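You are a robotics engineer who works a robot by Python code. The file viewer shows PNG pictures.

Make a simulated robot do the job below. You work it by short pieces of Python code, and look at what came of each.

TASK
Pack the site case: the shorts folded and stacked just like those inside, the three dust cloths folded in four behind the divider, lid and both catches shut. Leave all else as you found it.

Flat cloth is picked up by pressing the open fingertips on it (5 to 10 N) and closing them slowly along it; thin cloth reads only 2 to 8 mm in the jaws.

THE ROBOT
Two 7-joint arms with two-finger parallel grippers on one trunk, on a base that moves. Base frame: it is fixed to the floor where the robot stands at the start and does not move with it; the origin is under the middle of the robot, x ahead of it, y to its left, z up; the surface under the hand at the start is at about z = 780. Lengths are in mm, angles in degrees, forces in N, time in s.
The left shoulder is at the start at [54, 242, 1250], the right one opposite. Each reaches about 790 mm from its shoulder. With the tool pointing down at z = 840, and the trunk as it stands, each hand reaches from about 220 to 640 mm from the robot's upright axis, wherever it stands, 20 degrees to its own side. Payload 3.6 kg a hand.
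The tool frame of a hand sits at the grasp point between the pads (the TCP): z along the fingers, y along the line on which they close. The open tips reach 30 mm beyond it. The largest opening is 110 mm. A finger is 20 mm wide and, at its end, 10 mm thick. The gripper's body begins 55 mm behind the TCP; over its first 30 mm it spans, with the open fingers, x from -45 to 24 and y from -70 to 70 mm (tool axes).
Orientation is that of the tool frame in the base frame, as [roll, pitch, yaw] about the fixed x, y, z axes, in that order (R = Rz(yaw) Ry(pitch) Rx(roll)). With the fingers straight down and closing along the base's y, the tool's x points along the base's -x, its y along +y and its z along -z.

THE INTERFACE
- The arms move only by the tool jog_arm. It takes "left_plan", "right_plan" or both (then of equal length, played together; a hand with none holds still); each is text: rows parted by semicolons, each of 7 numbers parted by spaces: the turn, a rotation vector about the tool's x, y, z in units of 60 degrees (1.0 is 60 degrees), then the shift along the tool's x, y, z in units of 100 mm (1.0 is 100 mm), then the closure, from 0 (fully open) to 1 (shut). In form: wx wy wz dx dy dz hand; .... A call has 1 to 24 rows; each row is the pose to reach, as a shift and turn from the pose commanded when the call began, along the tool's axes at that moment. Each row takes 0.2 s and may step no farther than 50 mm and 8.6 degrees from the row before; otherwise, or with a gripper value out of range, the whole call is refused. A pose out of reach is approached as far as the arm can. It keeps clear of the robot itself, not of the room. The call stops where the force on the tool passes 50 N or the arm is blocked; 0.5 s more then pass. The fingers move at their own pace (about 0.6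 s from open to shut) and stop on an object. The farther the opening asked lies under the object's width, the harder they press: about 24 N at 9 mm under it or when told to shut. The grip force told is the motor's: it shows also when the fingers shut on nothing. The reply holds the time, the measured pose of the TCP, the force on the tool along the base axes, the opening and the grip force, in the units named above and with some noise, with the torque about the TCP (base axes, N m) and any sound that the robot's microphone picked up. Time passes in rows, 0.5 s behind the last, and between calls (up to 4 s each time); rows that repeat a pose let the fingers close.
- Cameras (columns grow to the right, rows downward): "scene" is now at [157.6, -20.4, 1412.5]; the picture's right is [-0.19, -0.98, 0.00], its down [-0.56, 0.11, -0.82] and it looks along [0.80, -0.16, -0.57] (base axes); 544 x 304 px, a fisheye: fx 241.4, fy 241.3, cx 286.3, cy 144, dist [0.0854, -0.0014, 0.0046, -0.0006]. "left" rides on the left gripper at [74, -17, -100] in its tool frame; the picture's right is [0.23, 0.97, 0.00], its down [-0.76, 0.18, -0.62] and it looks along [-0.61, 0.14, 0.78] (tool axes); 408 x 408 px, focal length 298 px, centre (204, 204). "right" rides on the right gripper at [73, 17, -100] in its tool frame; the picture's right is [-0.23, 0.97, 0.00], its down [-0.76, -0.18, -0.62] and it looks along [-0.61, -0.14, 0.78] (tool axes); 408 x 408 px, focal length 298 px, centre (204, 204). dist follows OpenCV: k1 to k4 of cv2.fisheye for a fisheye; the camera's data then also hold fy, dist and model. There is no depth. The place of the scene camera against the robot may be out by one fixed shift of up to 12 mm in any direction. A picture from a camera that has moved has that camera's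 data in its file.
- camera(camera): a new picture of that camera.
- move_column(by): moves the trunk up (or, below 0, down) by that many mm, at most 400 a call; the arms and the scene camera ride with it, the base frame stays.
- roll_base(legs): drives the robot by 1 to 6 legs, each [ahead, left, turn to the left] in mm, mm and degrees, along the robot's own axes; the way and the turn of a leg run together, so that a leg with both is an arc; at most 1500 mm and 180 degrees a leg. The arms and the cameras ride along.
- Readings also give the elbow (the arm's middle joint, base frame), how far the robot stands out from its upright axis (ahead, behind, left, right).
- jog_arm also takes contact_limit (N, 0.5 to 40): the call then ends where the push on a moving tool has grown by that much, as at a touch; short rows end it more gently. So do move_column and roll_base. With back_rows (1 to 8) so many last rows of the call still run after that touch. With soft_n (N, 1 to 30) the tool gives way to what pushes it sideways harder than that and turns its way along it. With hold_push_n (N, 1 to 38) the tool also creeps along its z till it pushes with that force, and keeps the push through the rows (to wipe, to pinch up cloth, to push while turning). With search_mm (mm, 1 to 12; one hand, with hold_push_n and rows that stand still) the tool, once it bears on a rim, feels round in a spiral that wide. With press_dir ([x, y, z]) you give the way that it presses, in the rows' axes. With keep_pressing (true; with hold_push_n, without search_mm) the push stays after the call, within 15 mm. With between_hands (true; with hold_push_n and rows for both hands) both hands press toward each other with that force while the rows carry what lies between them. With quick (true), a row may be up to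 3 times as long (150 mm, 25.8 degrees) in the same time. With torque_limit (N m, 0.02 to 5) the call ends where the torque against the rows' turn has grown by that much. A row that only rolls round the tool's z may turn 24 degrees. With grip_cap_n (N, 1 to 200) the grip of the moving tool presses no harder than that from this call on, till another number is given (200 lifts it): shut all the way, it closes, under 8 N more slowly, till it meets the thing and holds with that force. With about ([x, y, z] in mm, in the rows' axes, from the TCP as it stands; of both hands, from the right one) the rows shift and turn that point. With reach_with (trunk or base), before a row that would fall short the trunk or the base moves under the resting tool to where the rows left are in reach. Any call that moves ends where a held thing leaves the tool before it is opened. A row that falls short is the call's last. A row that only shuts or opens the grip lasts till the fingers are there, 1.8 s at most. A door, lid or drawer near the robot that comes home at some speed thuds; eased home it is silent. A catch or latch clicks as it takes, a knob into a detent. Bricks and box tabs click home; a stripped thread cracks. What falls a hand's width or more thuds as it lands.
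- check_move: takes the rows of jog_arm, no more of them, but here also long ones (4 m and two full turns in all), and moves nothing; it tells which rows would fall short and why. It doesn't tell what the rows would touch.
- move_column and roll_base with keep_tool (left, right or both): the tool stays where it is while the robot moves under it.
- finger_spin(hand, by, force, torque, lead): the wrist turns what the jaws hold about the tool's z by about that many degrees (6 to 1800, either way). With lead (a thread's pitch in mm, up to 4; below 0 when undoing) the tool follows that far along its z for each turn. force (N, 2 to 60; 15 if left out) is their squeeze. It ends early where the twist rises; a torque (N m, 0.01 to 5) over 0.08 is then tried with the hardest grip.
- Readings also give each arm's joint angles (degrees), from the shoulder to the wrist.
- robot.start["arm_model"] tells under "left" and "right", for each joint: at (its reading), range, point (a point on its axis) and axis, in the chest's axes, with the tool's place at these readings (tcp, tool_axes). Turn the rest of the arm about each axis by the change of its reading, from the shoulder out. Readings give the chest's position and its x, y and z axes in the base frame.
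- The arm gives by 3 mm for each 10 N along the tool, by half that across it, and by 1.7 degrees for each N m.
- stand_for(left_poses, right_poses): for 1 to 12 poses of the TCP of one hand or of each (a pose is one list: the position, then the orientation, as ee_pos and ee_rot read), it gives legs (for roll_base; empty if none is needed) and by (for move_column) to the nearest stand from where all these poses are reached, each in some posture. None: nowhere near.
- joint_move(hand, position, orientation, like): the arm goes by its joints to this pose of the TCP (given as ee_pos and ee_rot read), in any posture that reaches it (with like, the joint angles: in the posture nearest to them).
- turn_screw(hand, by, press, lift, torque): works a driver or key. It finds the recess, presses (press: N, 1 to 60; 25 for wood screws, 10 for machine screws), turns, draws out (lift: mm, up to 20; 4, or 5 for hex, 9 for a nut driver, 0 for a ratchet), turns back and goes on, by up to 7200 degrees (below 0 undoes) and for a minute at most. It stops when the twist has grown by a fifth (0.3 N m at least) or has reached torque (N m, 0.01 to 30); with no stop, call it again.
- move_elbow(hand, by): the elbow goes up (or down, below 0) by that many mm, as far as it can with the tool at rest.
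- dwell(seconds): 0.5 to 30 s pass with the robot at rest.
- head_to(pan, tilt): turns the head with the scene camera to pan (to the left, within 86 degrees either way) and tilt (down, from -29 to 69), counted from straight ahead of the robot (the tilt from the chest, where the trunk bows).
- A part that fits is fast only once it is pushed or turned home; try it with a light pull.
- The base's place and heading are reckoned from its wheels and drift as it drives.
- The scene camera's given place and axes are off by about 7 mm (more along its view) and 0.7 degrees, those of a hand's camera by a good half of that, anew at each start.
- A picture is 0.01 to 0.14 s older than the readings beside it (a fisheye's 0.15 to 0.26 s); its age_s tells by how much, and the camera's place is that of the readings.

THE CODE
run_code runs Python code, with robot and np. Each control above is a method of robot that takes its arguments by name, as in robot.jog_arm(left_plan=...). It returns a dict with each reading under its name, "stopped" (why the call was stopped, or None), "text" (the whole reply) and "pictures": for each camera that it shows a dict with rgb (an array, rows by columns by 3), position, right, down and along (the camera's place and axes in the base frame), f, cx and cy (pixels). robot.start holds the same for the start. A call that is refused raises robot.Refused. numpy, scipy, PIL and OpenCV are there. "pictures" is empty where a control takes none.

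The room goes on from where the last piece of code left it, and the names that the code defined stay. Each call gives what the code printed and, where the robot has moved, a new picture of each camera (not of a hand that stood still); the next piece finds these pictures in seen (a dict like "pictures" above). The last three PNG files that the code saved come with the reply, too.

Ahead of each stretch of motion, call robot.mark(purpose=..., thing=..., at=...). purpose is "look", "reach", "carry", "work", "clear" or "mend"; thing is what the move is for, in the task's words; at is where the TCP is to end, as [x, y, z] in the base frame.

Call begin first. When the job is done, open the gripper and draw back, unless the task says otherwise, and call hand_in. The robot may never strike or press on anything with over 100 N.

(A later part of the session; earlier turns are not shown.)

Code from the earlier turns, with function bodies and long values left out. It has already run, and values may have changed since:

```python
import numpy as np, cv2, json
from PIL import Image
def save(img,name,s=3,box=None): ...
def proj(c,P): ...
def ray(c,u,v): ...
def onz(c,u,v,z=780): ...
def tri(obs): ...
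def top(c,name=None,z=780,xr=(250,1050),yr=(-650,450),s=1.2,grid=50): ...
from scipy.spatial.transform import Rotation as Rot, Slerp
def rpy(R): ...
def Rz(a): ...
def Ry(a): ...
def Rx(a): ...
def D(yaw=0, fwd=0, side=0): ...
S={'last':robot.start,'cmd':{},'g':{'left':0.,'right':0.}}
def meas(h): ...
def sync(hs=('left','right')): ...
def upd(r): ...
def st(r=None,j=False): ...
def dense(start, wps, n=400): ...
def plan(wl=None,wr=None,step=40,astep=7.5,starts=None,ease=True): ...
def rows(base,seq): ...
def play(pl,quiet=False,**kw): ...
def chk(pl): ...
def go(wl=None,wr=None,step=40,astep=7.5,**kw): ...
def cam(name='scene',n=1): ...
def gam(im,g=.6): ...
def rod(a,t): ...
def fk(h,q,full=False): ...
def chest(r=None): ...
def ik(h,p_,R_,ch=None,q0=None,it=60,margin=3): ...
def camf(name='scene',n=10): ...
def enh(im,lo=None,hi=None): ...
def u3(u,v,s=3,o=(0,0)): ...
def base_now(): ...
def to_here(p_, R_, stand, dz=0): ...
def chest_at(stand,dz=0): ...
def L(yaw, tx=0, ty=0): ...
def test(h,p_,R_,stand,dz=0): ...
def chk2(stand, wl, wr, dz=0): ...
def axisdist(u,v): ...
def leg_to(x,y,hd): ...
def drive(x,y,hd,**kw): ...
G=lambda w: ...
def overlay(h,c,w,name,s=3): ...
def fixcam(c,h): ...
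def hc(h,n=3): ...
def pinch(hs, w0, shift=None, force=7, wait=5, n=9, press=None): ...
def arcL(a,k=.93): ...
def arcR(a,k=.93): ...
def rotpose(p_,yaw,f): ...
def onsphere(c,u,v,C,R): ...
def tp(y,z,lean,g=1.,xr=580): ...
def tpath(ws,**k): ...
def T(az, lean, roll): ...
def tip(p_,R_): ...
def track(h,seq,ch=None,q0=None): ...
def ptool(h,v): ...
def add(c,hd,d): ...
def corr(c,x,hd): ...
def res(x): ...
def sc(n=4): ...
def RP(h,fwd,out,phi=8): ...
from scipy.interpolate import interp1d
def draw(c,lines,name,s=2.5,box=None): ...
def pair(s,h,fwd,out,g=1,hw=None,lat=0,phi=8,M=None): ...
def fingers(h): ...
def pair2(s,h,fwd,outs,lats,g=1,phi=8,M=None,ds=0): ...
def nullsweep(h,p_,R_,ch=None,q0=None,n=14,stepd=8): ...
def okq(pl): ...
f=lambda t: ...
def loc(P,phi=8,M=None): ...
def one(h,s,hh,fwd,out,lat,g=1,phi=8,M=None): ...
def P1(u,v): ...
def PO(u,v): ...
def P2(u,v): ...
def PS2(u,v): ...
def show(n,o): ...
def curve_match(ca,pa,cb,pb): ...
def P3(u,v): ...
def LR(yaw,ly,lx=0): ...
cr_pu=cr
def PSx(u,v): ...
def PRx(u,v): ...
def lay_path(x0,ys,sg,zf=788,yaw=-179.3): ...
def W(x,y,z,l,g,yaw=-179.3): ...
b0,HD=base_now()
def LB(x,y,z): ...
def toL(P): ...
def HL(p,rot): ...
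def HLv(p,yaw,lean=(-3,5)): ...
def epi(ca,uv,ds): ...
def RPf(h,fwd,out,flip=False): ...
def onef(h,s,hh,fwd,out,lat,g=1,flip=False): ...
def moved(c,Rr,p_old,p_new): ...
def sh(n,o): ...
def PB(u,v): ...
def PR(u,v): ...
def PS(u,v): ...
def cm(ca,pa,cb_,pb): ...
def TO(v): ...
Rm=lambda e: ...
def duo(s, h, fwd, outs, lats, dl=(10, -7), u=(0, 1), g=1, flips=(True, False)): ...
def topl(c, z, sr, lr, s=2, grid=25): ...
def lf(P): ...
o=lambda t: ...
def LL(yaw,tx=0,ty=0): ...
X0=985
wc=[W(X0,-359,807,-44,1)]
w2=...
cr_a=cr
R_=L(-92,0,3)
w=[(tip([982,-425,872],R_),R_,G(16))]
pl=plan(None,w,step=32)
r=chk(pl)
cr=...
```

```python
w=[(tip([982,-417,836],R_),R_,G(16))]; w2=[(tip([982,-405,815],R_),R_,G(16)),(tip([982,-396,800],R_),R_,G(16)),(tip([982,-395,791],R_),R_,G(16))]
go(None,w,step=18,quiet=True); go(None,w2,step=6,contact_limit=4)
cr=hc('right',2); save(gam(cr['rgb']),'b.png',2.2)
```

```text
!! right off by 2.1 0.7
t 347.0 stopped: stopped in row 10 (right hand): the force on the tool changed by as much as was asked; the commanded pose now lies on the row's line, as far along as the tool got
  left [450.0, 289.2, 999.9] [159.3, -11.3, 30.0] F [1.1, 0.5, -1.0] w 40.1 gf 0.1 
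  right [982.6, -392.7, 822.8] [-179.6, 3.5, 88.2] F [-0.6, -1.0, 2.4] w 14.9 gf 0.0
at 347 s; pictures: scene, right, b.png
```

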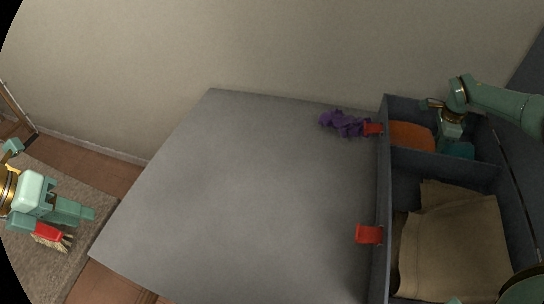

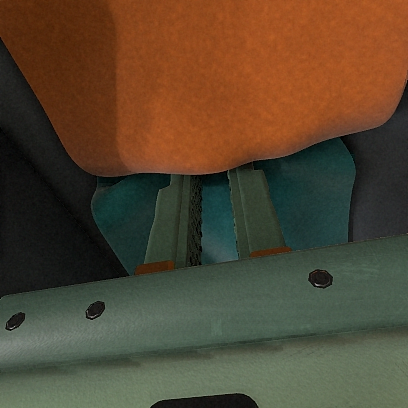

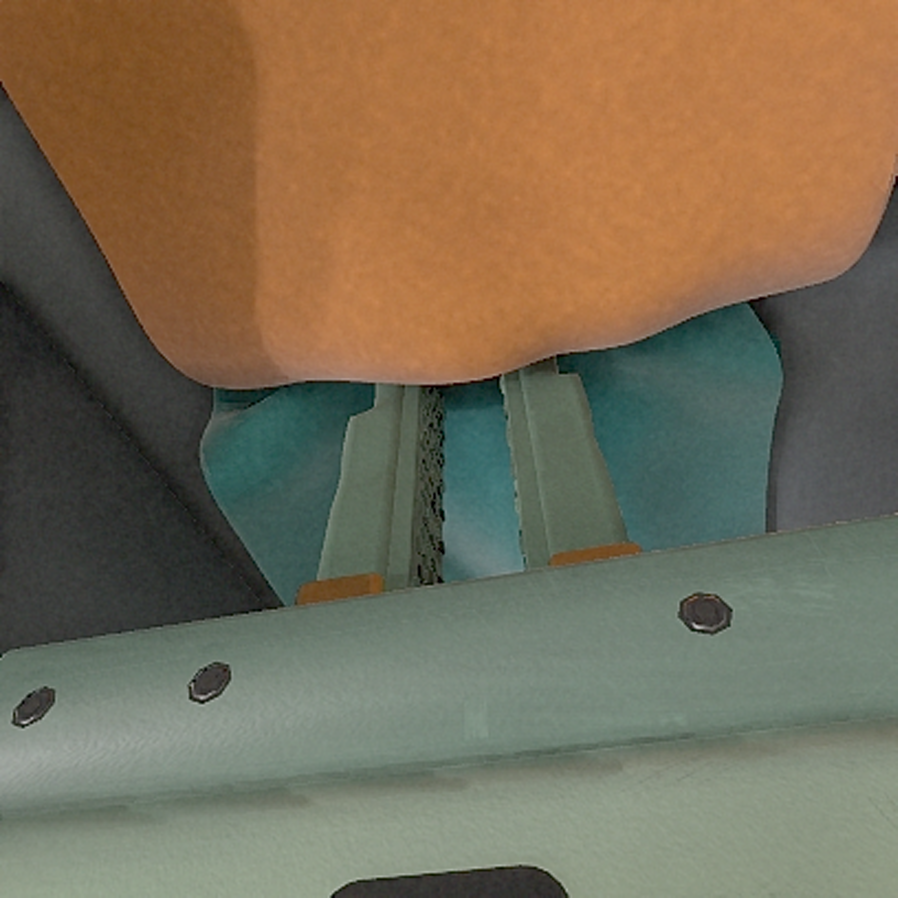

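```python
R1=L(-95,-6,4)
w=[(tip([982,-400,812],R_),R_,G(16)),(tip([982,-400,860],R_),R_,G(20)),(tip([975,-270,975],R1),R1,G(40))]
pl=plan(None,w,step=[10,24,36]); r=chk(pl)
if 'short' not in r['text']:
    robot.mark(purpose='clear',thing='dust cloth (teal), draw back',at=w[-1][0].round().tolist())
    play(pl); cr=hc('right',4); cs=sc(8); save(gam(cs['rgb']),'a.png',8,(375,80,505,185)); save(gam(cr['rgb']),'b.png',2.2)
    save(gam(cr_pu['rgb']),'c.png',8,(45,185,170,260))
```

```text
10 rows: every row is in reach
t 350.1 stopped: None
  left [450.2, 289.2, 999.9] [159.3, -11.3, 30.0] F [1.1, 0.9, -1.0] w 40.1 gf 0.0 
  right [971.7, -268.5, 1004.2] [173.2, 3.3, 84.5] F [-0.2, -0.5, 0.1] w 40.9 gf 0.1
at 350 s; pictures: scene, right, a.png, b.png, c.png
```

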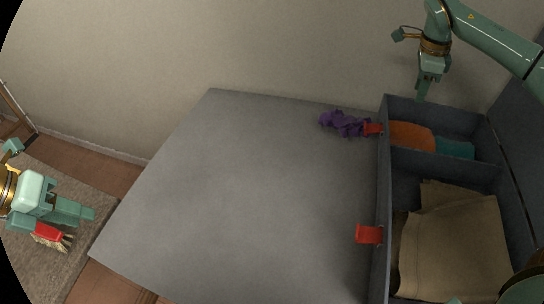

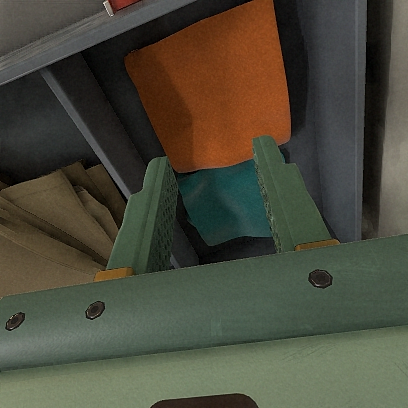

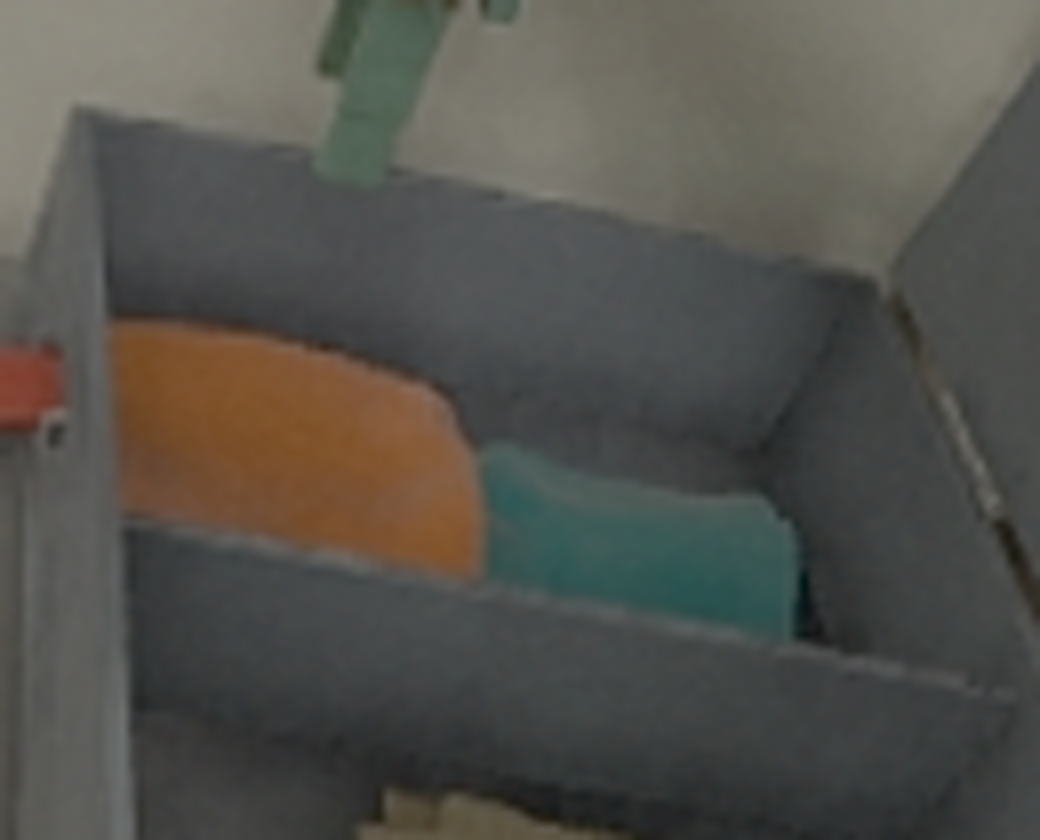

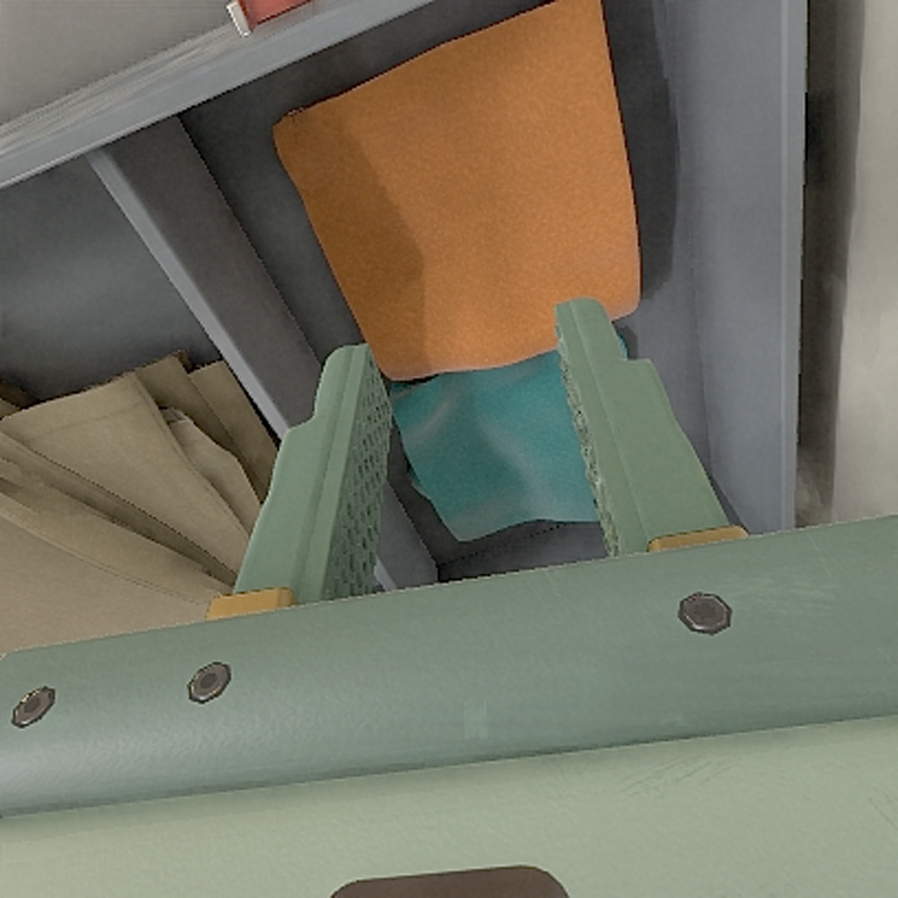

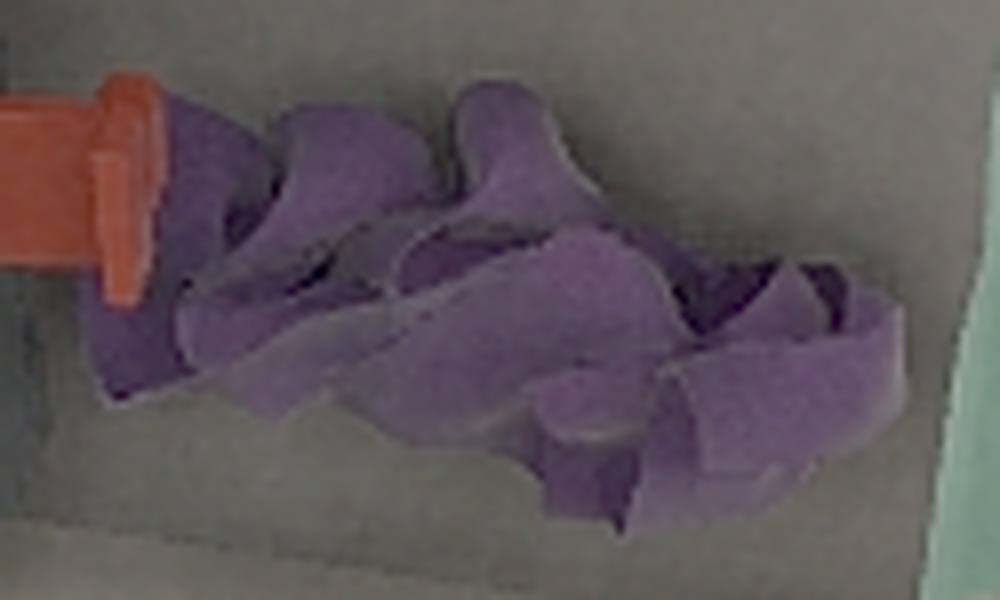

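```python
pR,RR=meas('right')
def PS(u,v): return (cs,*u3(u,v,8,(375,80)))
def PR(u,v): return (cr,*u3(u,v,2.2))
def cm2(ca,pa,cb_,pb):
    pb=np.array(pb,float); tt=np.linspace(0,1,len(pb)); db=interp1d(tt,pb,axis=0)(np.linspace(0,1,150))
    for u,v in pa:
        e=[np.abs(np.array(tri([ca(u,v),cb_(*q)])[1])).sum() for q in db]; i=int(np.argmin(e)); P,_=tri([ca(u,v),cb_(*db[i])]); print((u,v),P.round(),round(e[i],1))
cm2(PS,[(120,322),(200,325),(300,345),(380,368),(435,388)],PR,[(598,0),(612,80),(626,160),(638,240),(641,300)])
def PA(u,v): return (cr_a,*u3(u,v,2.2))
print('teal'); cm2(PS,[(510,445),(600,478),(700,494),(760,494)],PA,[(683,225),(705,260),(725,310),(755,365),(775,400)])
print('near-left corner',tri([PR(272,128),PA(278,118)])); print('near-right',tri([PR(392,380),PA(457,342)]))
```

```text
(120, 322) [1060. -249.  813.] 0.4
(200, 325) [1058. -280.  820.] 0.4
(300, 345) [1059. -324.  820.] 0.5
(380, 368) [1059. -359.  817.] 0.5
(435, 388) [1060. -383.  810.] 4.7
teal
(510, 445) [1050. -424.  798.] 0.4
(600, 478) [1049. -469.  792.] 0.3
(700, 494) [1051. -517.  793.] 0.2
(760, 494) [1052. -539.  795.] 9.5
near-left corner (array([ 922.63541758, -246.96291283,  796.50781737]), [array([-0.3,  0.8]), array([ 0. , -0.8])])
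near-right (array([ 923.40628805, -379.89653527,  802.20711668]), [array([0.2, 0.2]), array([-0.2, -0.1])])
at 350 s; pictures: none, as the robot has not moved
```

```python
R1=L(-80,-16,0); w=[(tip([975,-30,935],R1),R1,G(50))]
pl=plan(None,w,step=36); r=chk(pl)
if 'short' not in r['text']:
    robot.mark(purpose='reach',thing='dust cloth (purple)',at=w[-1][0].round().tolist())
    play(pl); c1=hc('right',6); cs=sc(8); save(gam(c1['rgb']),'b.png',2.4); save(gam(cs['rgb']),'a.png',14,(312,100,385,148))
```

```text
8 rows: every row is in reach
t 352.3 stopped: None
  left [450.3, 289.3, 999.9] [159.3, -11.3, 30.0] F [1.0, 0.7, -0.9] w 40.1 gf 0.1 
  right [966.7, -30.8, 962.9] [163.8, 2.6, 99.5] F [-0.2, -0.4, 0.3] w 50.9 gf 0.1
at 352 s; pictures: scene, right, b.png, a.png
```

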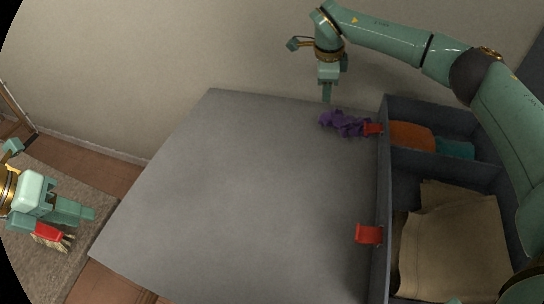

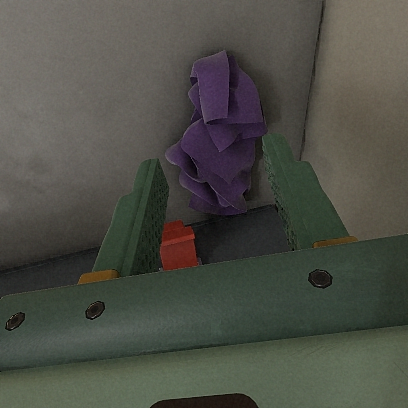

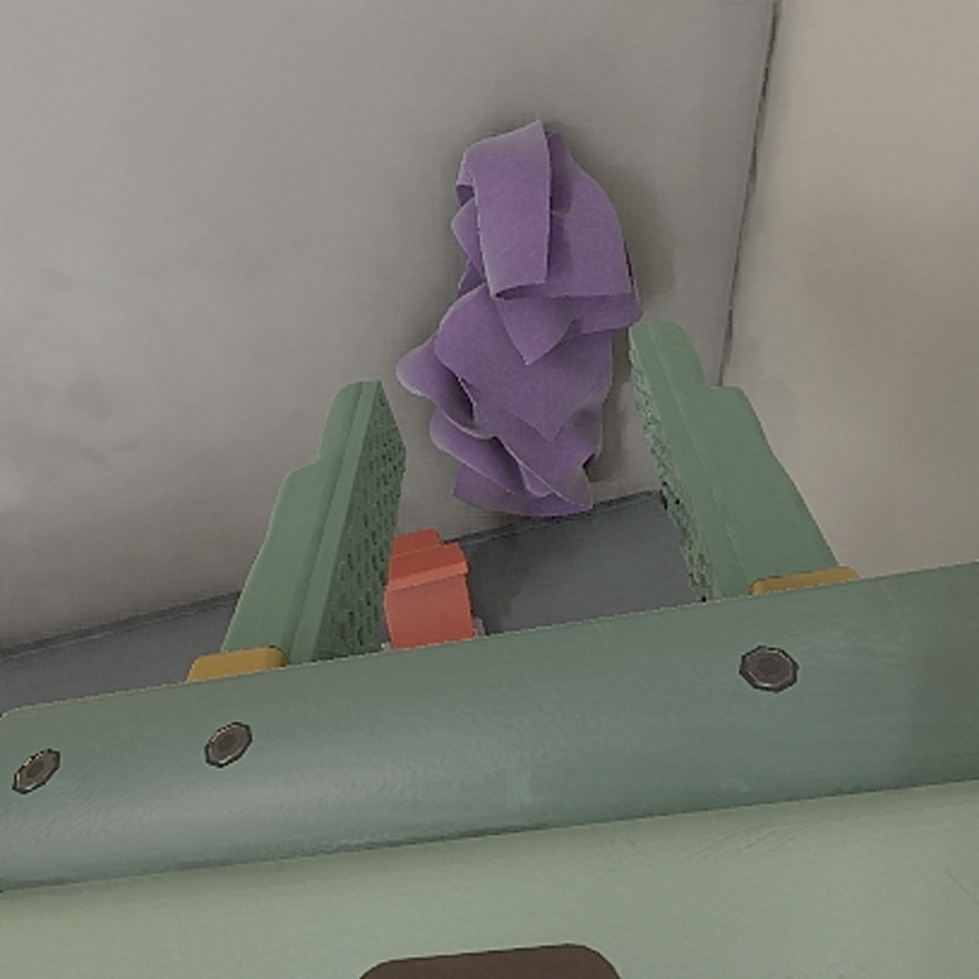

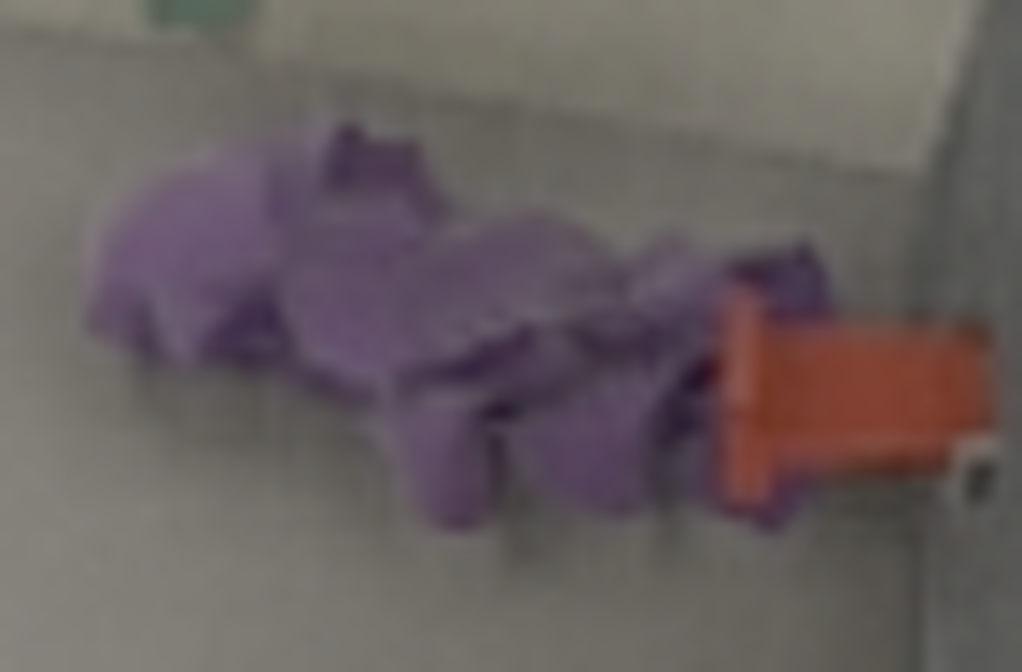

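```python
def stretch(img,box,lo=1,hi=99.5):
    a=img[box[1]:box[3],box[0]:box[2]].astype(float); l,h=np.percentile(a,lo),np.percentile(a,hi)
    return np.clip((img.astype(float)-l)/(h-l)*255,0,255).astype(np.uint8)
box=(155,40,280,225); save(stretch(c1['rgb'],box),'b.png',6.5,box)
print(c1['position'],cr_pu['position'])
def P1(u,v): return (c1,*u3(u,v,2.4))
def PU(u,v): return (cr_pu,*u3(u,v,8,(45,185)))
def PS(u,v): return (cs,*u3(u,v,14,(312,100)))
for n_,p in (('A',(548,282)),('B',(529,364)),('C',(553,440)),('D',(453,495)),('E',(643,318)),('F',(633,292))):
    print(n_,[onz(*P1(*p),z).round().tolist() for z in (790,810,830)])
```

```text
[ 940.74817869   45.92481586 1059.37766275] [ 645.7829182   -10.48570973 1182.21582236]
A [[1035.0, -70.0, 790.0], [1028.0, -62.0, 810.0], [1021.0, -53.0, 830.0]]
B [[1026.0, -106.0, 790.0], [1019.0, -95.0, 810.0], [1013.0, -84.0, 830.0]]
C [[1037.0, -149.0, 790.0], [1029.0, -135.0, 810.0], [1022.0, -120.0, 830.0]]
D [[985.0, -169.0, 790.0], [982.0, -153.0, 810.0], [978.0, -137.0, 830.0]]
E [[1080.0, -94.0, 790.0], [1069.0, -84.0, 810.0], [1059.0, -74.0, 830.0]]
F [[1074.0, -81.0, 790.0], [1064.0, -72.0, 810.0], [1054.0, -62.0, 830.0]]
at 352 s; pictures: b.png
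```

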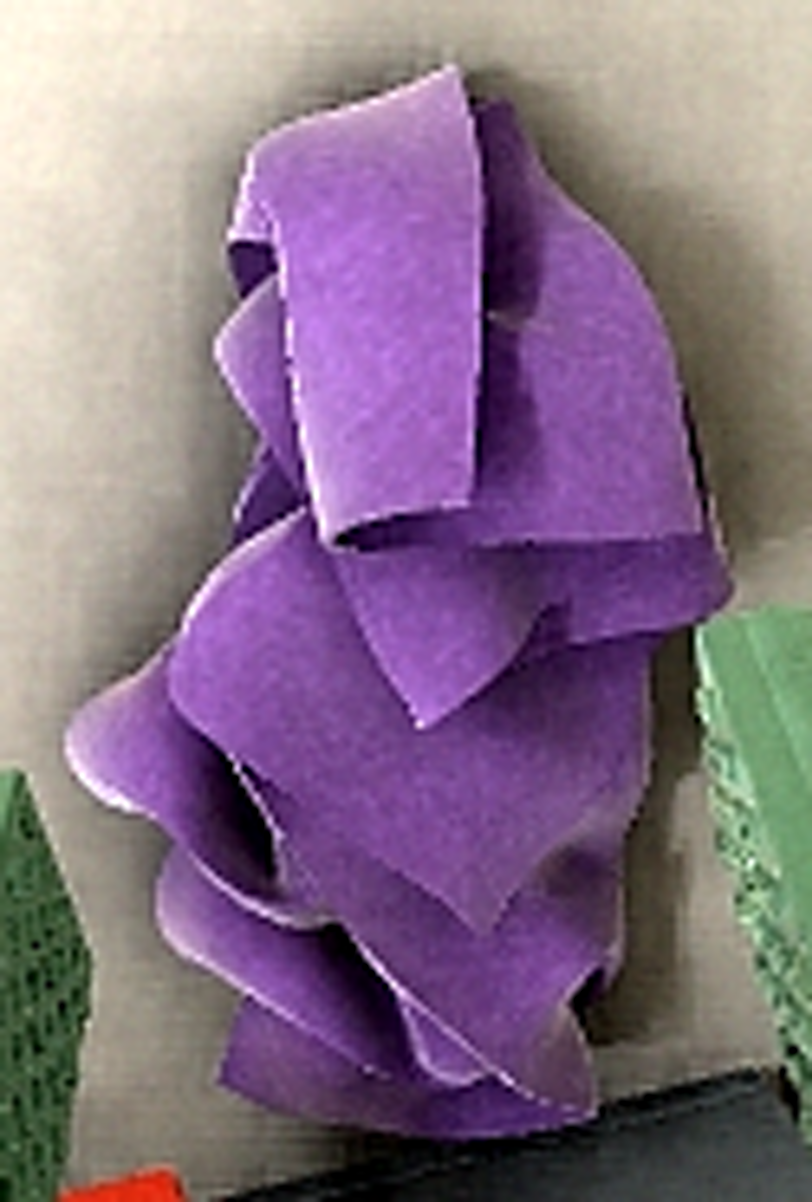

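```python
def P1(u,v): return (c1,*u3(u,v,6.5,(155,40)))
def t3(n,o):
    P,e=tri(o); print(n,P.round(1),[x.tolist() for x in e]); return P
t3('A',[P1(470,503),PU(705,470)]); t3('A s',[P1(470,503),PS(265,145)])
t3('Afold',[P1(325,545),PU(660,370)]); t3('F',[P1(700,533),PU(622,535)]); t3('B',[P1(422,728),PU(525,395)]); t3('C',[P1(483,935),PU(325,385)])
t3('D',[P1(218,1080),PU(165,92)]); t3('D s',[P1(218,1080),PS(770,530)]); t3('top end',[P1(457,65),PU(903,390)])
cg=dict(cr_pu); cg['rgb']=stretch(cr_pu['rgb'],(55,190,165,255))
cols=[(255,0,0),(0,255,0),(0,0,255),(255,255,0),(0,255,255)]
draw(cg,[([onz(*P1(*p),z) for z in range(780,851,10)],c) for p,c in zip([(470,503),(325,545),(422,728),(483,935),(218,1080)],cols)],'a.png',9,(45,185,170,260))
```

```text
A [1018.   -50.4  837.3] [[0.5, 1.0], [0.5, -0.2]]
A s [1018.6  -51.4  838.2] [[1.6, 2.4], [-0.7, 0.4]]
Afold [1003.5  -61.1  823.6] [[1.8, 3.5], [1.9, -0.8]]
F [1057.6  -67.7  822.7] [[0.9, 1.7], [0.9, -0.5]]
B [1015.   -88.4  826.1] [[1.3, 2.2], [1.3, -0.7]]
C [1025.7 -129.8  821.6] [[1.6, 2.3], [1.5, -1.0]]
D [ 986.1 -173.6  785.9] [[0.8, 1.2], [0.9, -0.6]]
D s [ 987.6 -178.9  780.2] [[1.3, 1.5], [-0.6, 0.5]]
top end [1035.1  -12.6  786.8] [[1.0, 2.9], [1.3, -0.3]]
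at 352 s; pictures: a.png
```

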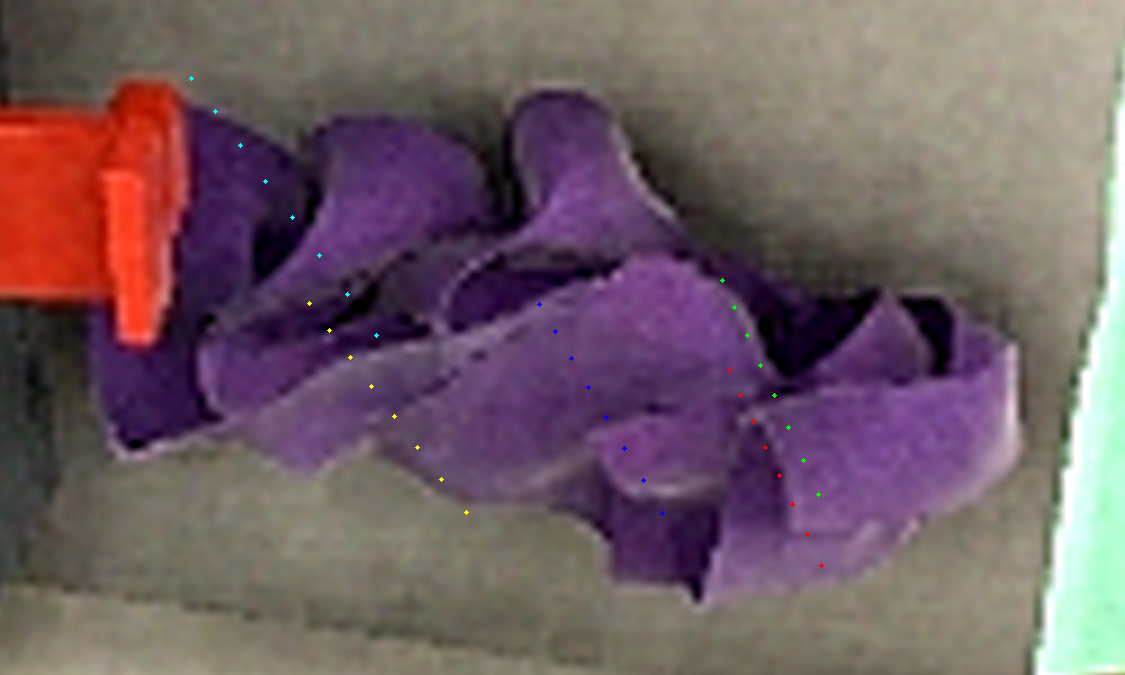

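```python
R_=L(-90,-6,-22); a=R_[:,2]; Kt=np.array([1011,-46,828.])
w=[(tip(Kt-38*a,R_),R_,G(34))]
print(okq(plan(None,w+[(tip(Kt,R_),R_,G(34))],step=26))[1])
pl=plan(None,w,step=26,astep=6); r=chk(pl)
if 'short' not in r['text']:
    robot.mark(purpose='reach',thing='dust cloth (purple), top corner',at=tip(Kt,R_).round().tolist())
    play(pl); c2=hc('right',6); box=(130,0,330,220); save(stretch(c2['rgb'],box),'b.png',5,box); print(c2['position'])
```

```text
every row is in reach
6 rows: every row is in reach
t 354.5 stopped: None
  left [450.2, 289.2, 999.9] [159.3, -11.3, 30.0] F [0.9, 0.6, -0.6] w 40.1 gf 0.1 
  right [1004.8, -72.0, 890.2] [173.5, -21.9, 91.1] F [-0.2, -0.9, 0.0] w 32.9 gf 0.0 
[1007.82318079  -39.40583263 1012.15027496]
at 354 s; pictures: scene, right, b.png
```

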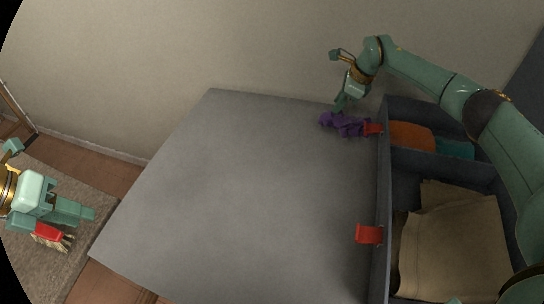

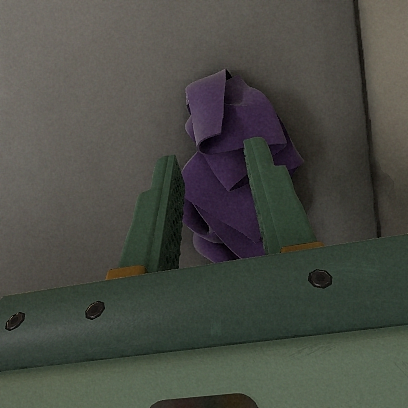

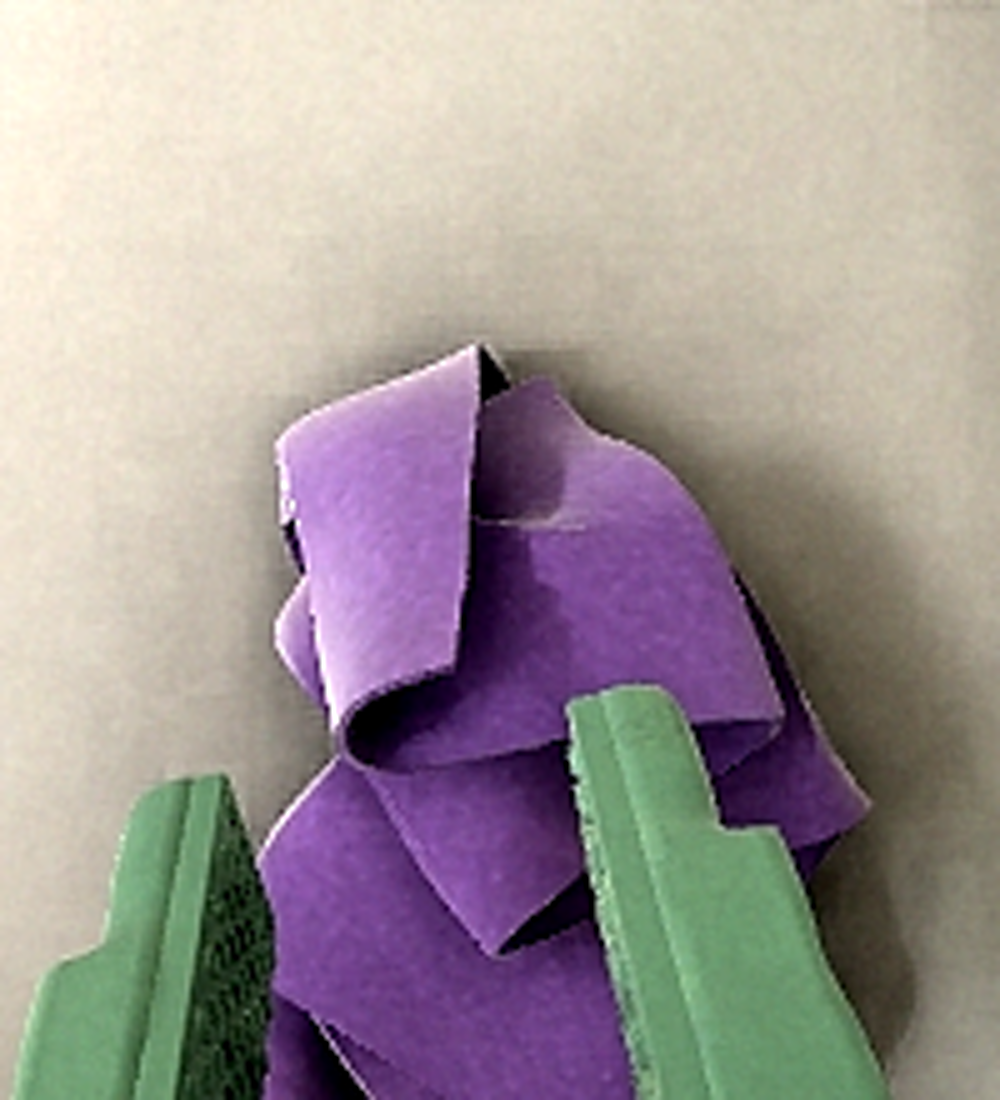

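```python
def P2(u,v): return (c2,*u3(u,v,5,(130,0)))
KA=t3('A',[P1(470,503),P2(455,668)]); t3('F',[P1(700,533),P2(783,720)]); t3('B',[P1(422,728),P2(497,955)]); t3('top',[P1(457,65),P2(480,343)])
print('edge2 upper'); cm2(P2,[(420,675),(385,688),(358,705),(343,730)],P1,[(470,503),(420,509),(370,518),(340,532),(328,545)])
print('edge2 lower'); cm2(P2,[(352,760),(385,773),(440,770),(520,750)],P1,[(328,545),(360,552),(420,548),(500,543),(600,540),(700,533)])
print('edge1'); cm2(P2,[(462,600),(469,530),(474,450),(478,390)],P1,[(470,503),(477,400),(484,300),(483,200),(470,120),(457,65)])
print('fold'); cm2(P2,[(328,690),(315,620),(303,550),(290,480)],P1,[(322,540),(305,450),(292,360),(282,270),(275,215),(250,170)])
```

```text
A [1017.   -48.5  839.4] [[0.2, -0.1], [-0.2, 0.2]]
F [1056.1  -65.2  824.1] [[0.2, -0.2], [-0.3, 0.3]]
B [1014.7  -86.1  824.9] [[0.5, -0.6], [-0.6, 0.9]]
top [1032.9   -9.5  790.6] [[-0.1, 0.1], [0.1, -0.1]]
edge2 upper
(420, 675) [1013.  -48.  840.] 0.0
(385, 688) [1009.  -49.  838.] 0.0
(358, 705) [1005.  -50.  835.] 0.0
(343, 730) [1003.  -53.  831.] 0.0
edge2 lower
(352, 760) [1003.  -57.  827.] 0.0
(385, 773) [1007.  -60.  822.] 0.0
(440, 770) [1013.  -61.  821.] 0.0
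(520, 750) [1024.  -61.  825.] 0.0
edge1
(462, 600) [1020.  -42.  833.] 0.4
(469, 530) [1023.  -34.  827.] 0.0
(474, 450) [1026.  -25.  819.] 0.1
(478, 390) [1029.  -17.  808.] 0.0
fold
(328, 690) [1002.  -48.  818.] 0.1
(315, 620) [1002.  -40.  813.] 0.2
(303, 550) [1003.  -31.  808.] 0.0
(290, 480) [1003.  -22.  805.] 0.0
at 354 s; pictures: none, as the robot has not moved
```

```python
R_=T(80,42,-90); a=R_[:,2]; n_=np.array([0,.74,.67]); n_=R_[:,1]*np.sign(R_[:,1]@n_); print(a.round(2),n_.round(2),R_[:,0].round(2))
G0=KA+[-1.5,0,0]+3*n_
Rmid=L(-55,-8,-32)
w=[(tip(G0-34*a+[0,0,8],Rmid),Rmid,G(24)),(tip(G0-14*a,R_),R_,G(18))]; w2=[(tip(G0+20*a,R_),R_,G(18))]
pl=plan(None,w+w2,step=[22,16,10]); r=chk(pl)
def corners(p_,R_):
    P=[p_+R_@np.array([x,y,z]) for x in (-45,24) for y in (-70,70) for z in (-55,-85)]+[p_+R_@np.array([x,y,-108]) for x in (-26,26) for y in (-70,70)]
    return np.array(P)
for s_ in pl['right']:
    C_=corners(s_[0],s_[1]); m=C_[C_[:,2]<905]
    print(C_[:,0].max().round(), C_[:,2].min().round(), m[:,1].min().round() if len(m) else None, end=' | ')
```

```text
[ 0.12  0.66 -0.74] [0.13 0.73 0.67] [-0.98  0.17 -0.  ]
16 rows: every row is in reach
1072.0 917.0 None | 1076.0 914.0 None | 1079.0 911.0 None | 1082.0 907.0 None | 1083.0 903.0 -175.0 | 1083.0 899.0 -179.0 | 1081.0 895.0 -181.0 | 1078.0 889.0 -182.0 | 1074.0 883.0 -181.0 | 1069.0 878.0 -197.0 | 1063.0 872.0 -194.0 | 1058.0 868.0 -190.0 | 1059.0 862.0 -198.0 | 1060.0 855.0 -191.0 | 1061.0 847.0 -184.0 | 1062.0 843.0 -180.0 |
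at 354 s; pictures: scene
```

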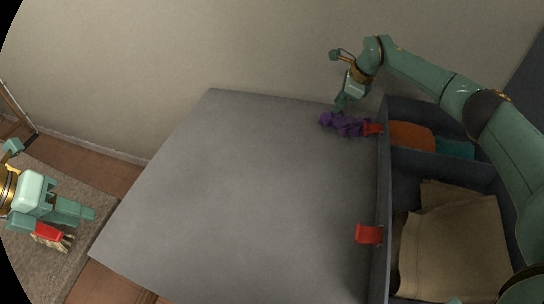

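```python
play(plan(None,w,step=[22,16])); c3=hc('right',5); box=(110,40,310,240); cg=dict(c3); cg['rgb']=stretch(c3['rgb'],box); draw(cg,[([KA],(0,255,0))],'b.png',5,box)
pR,RR=meas('right'); print(RR.T@(KA-pR))
```

```text
t 357.3 stopped: None
  left [450.2, 289.2, 999.9] [159.3, -11.3, 30.0] F [1.1, 0.5, -0.9] w 40.1 gf 0.1 
  right [1011.2, -76.3, 873.5] [138.0, 0.4, 170.1] F [-0.1, -0.4, 0.2] w 19.9 gf 0.1 
[-0.72476987 -1.77173624 44.32925194]
at 357 s; pictures: scene, right, b.png
```

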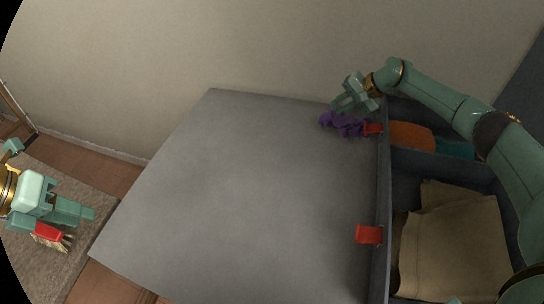

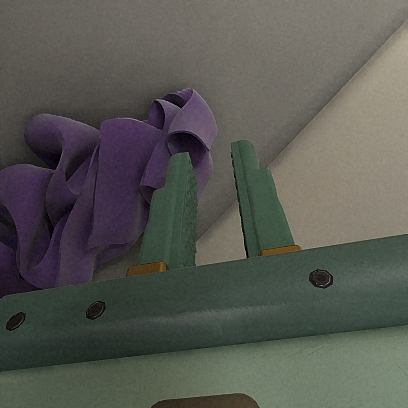

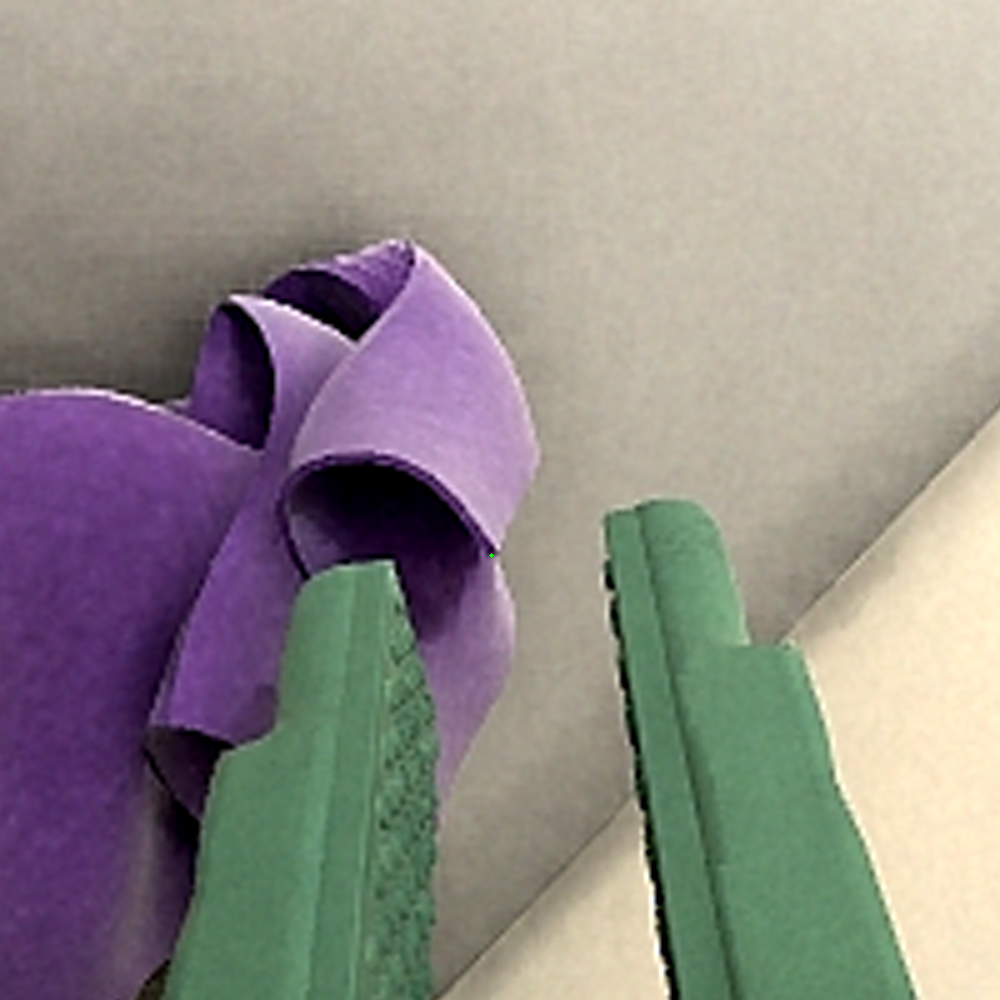

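```python
for P in ([1013,-48,840],[1009,-49,838],[1005,-50,835],[1003,-53,831],[1003,-57,827],[1007,-60,822],[1013,-61,821],[1020,-42,833],[1023,-34,827]): print((RR.T@(np.array(P)-pR)).round(1),end=' ')
p0,R_=S['cmd']['right']
w=[(pR+R_@np.array([-1.5,2,14]),R_,G(19)),(pR+R_@np.array([-1.5,3,33]),R_,G(19))]
pl=plan(None,w,step=9); r=chk(pl)
if 'short' not in r['text']:
    play(pl,contact_limit=5); c4=hc('right',4); save(stretch(c4['rgb'],box),'b.png',5,box)
```

```text
[ 3.3 -1.5 43.7] [ 7.1 -4.  44.1] [10.9 -7.2 45.2] [ 12.4 -12.4  45.9] [ 11.7 -18.   46.3] [  7.3 -23.   48.5] [  1.2 -23.7  49.3] [-2.5 -0.9 53.7] [-4.   1.3 63.8] 5 rows: every row is in reach
t 359.2 stopped: None
  left [450.2, 289.2, 1000.0] [159.3, -11.3, 30.0] F [0.8, 0.7, -0.9] w 40.1 gf 0.0 
  right [1017.8, -53.2, 850.6] [138.0, 0.4, 170.1] F [-0.1, -0.5, -0.4] w 19.9 gf 0.0
at 359 s; pictures: scene, right, b.png
```

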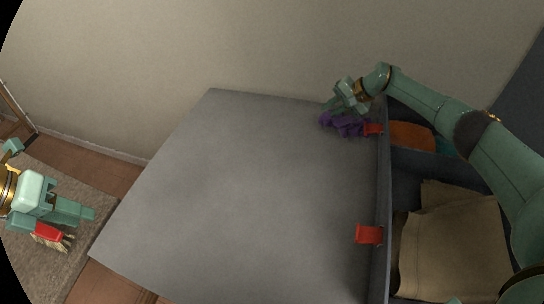

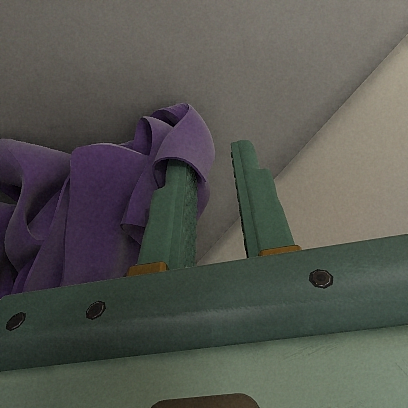

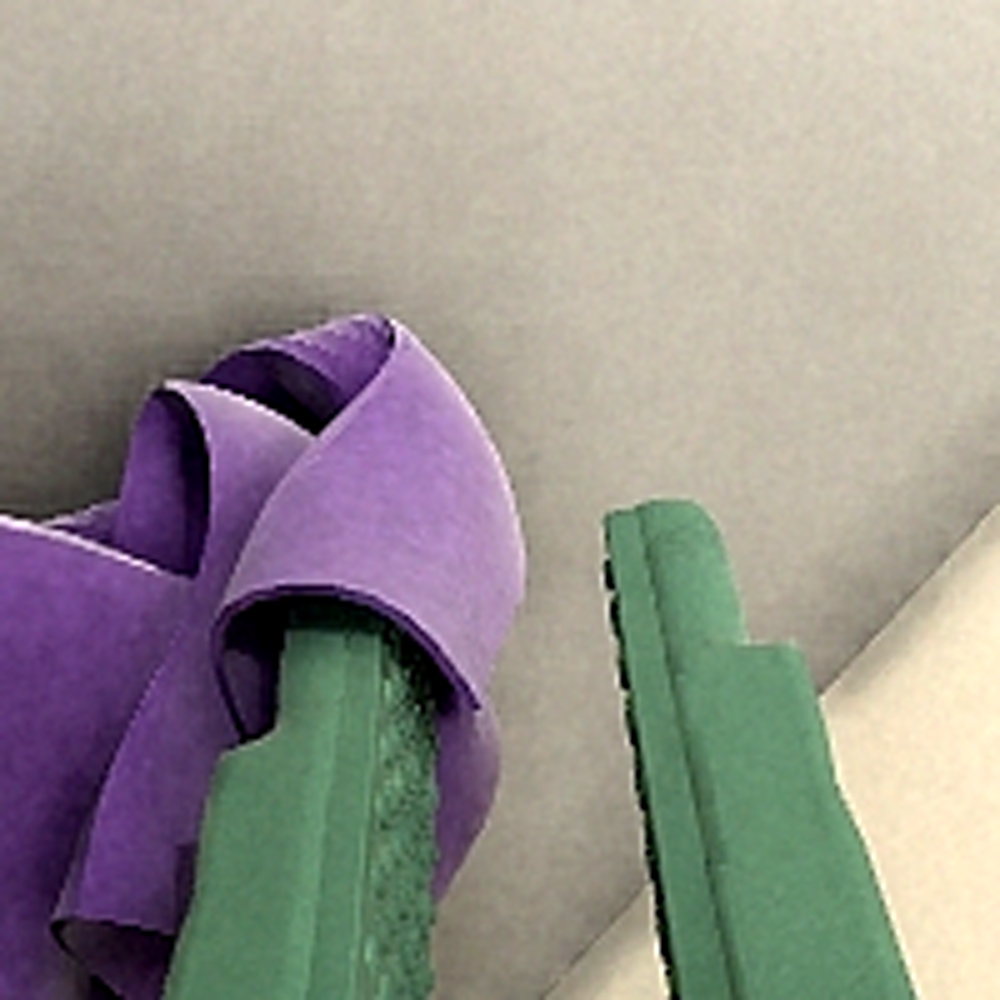

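```python
p0,R_=S['cmd']['right']
seq=[(p0+R_@np.array(v,float),R_,g) for v,g in (([1.5,0,2.5],G(16)),([2.5,-1,4],G(9)),([2.5,-2,4],G(2)),([2.5,-2,4],1),([2.5,-2,4],1))]
play({'right':seq}); c5=hc('right',3); save(stretch(c5['rgb'],box),'b.png',5,box)
```

```text
t 360.5 stopped: None
  left [450.2, 289.3, 999.9] [159.3, -11.3, 30.0] F [0.9, 0.8, -0.8] w 40.1 gf 0.1 
  right [1015.1, -51.6, 846.5] [138.0, 0.3, 170.1] F [0.0, -0.7, -0.3] w 1.8 gf 23.9
at 361 s; pictures: scene, right, b.png
```

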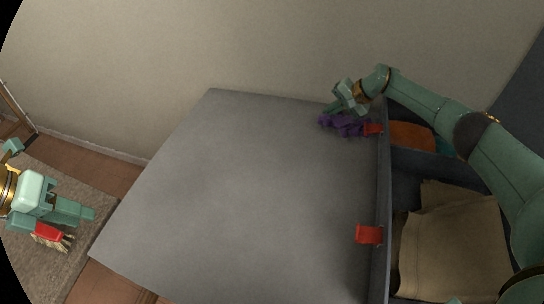

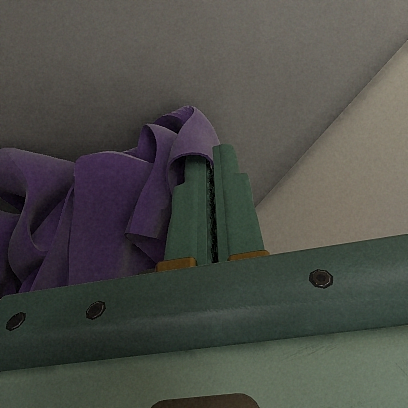

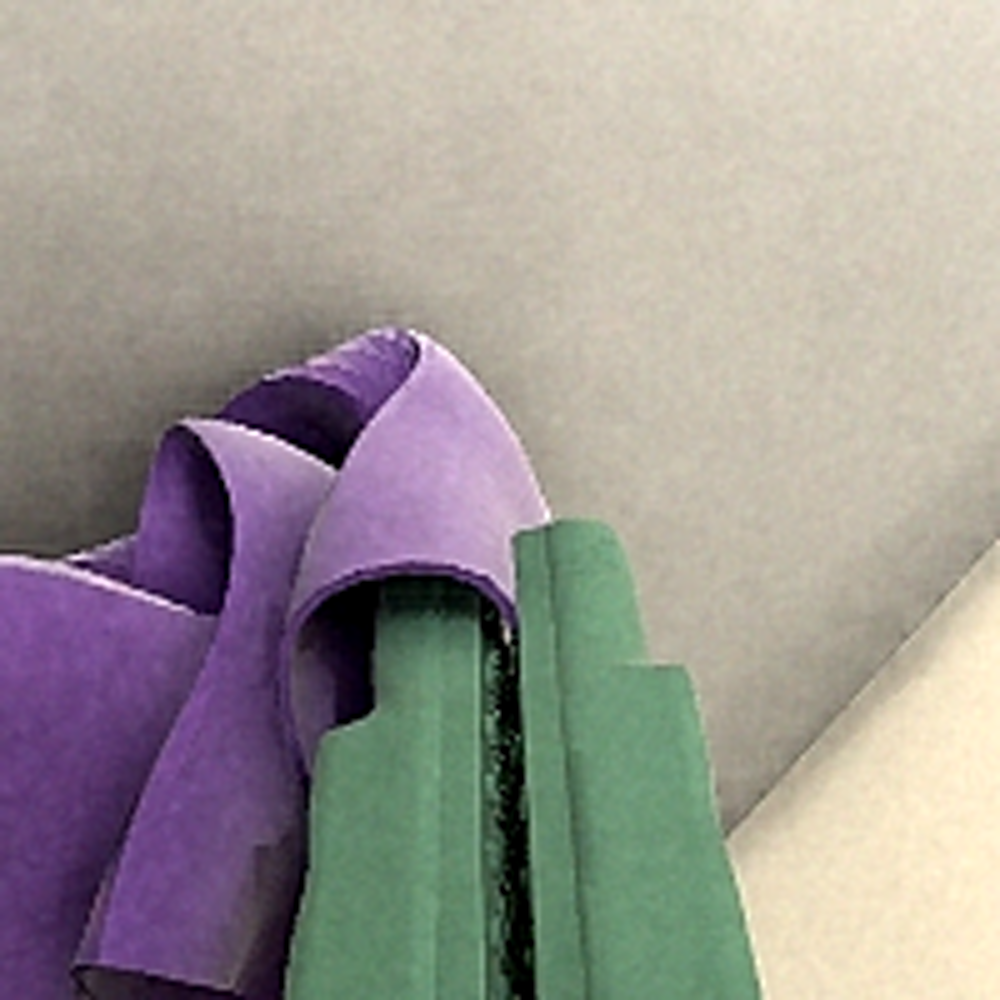

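```python
RH=LL(-97,-3,-10)
Ra=T(80,32,-95); Rb=L(-32,-10,-16)
wr=[(tip([1010,-15,915],Ra),Ra,1),(tip([940,40,1060],Rb),Rb,1),(tip([810,50,1180],L(-50,-4,-10)),L(-50,-4,-10),1),(tip(LB(465,-85,1210),RH),RH,1)]
pL,RL=S['cmd']['left']; Rl=T(HD-75,78,180); sl=Slerp([0,1],Rot.from_matrix([RL,Rl])); pe=tip(LB(490,140,960),Rl)
wl=[(pL+(pe-pL)*t,sl(t).as_matrix(),G(40)) for t in (.15,.45,.75,1)]
pl=plan(wl,wr,step=[20,34,38,34]); r=chk(pl)
for h in ('left','right'):
    q,w_,pts=track(h,pl[h]); print(q.round(),round(w_,1),pts[3].round())
if 'short' not in r['text']:
    robot.mark(purpose='carry',thing='dust cloth (purple), lift by a corner',at=wr[-1][0].round().tolist())
    play(pl)
```

```text
20 rows: every row is in reach
[ 29.  49. -25. 107. -78.  58. -81.] 0.2 [107. 315. 971.]
[ 121.   26.  -71.   88. -120.  137.  -64.] 0.1 [ 745. -229. 1283.]
t 365.0 stopped: None
  left [535.0, 264.3, 965.8] [178.6, -78.3, -35.5] F [3.2, 1.0, -2.4] w 40.1 gf 0.1 
  right [677.6, 48.4, 1237.6] [178.1, -10.3, 120.9] F [-0.1, -0.8, -0.6] w 1.8 gf 23.7
at 365 s; pictures: scene, right, left
```

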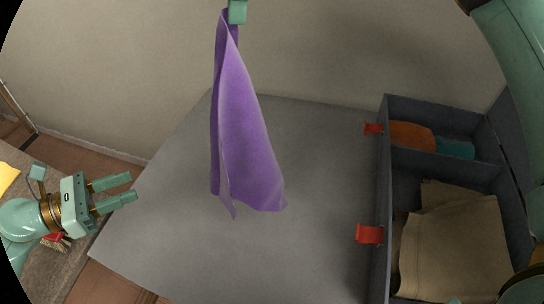

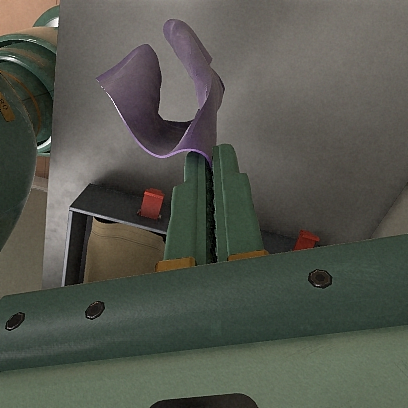

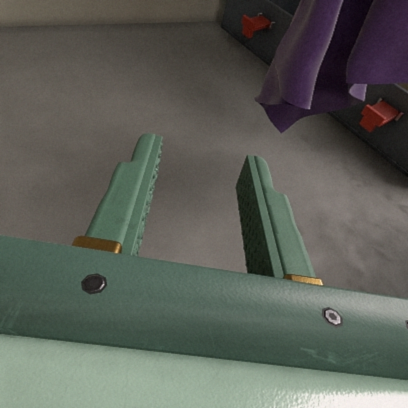

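```python
cs=sc(5); cl=hc('left',3); cr=hc('right',3)
save(gam(cs['rgb']),'a.png',4.2,(80,20,380,260)); save(gam(cl['rgb']),'b.png',2.2); save(gam(cr['rgb']),'c.png',4,(100,0,330,220))
```

```text
at 367 s; pictures: a.png, b.png, c.png
```

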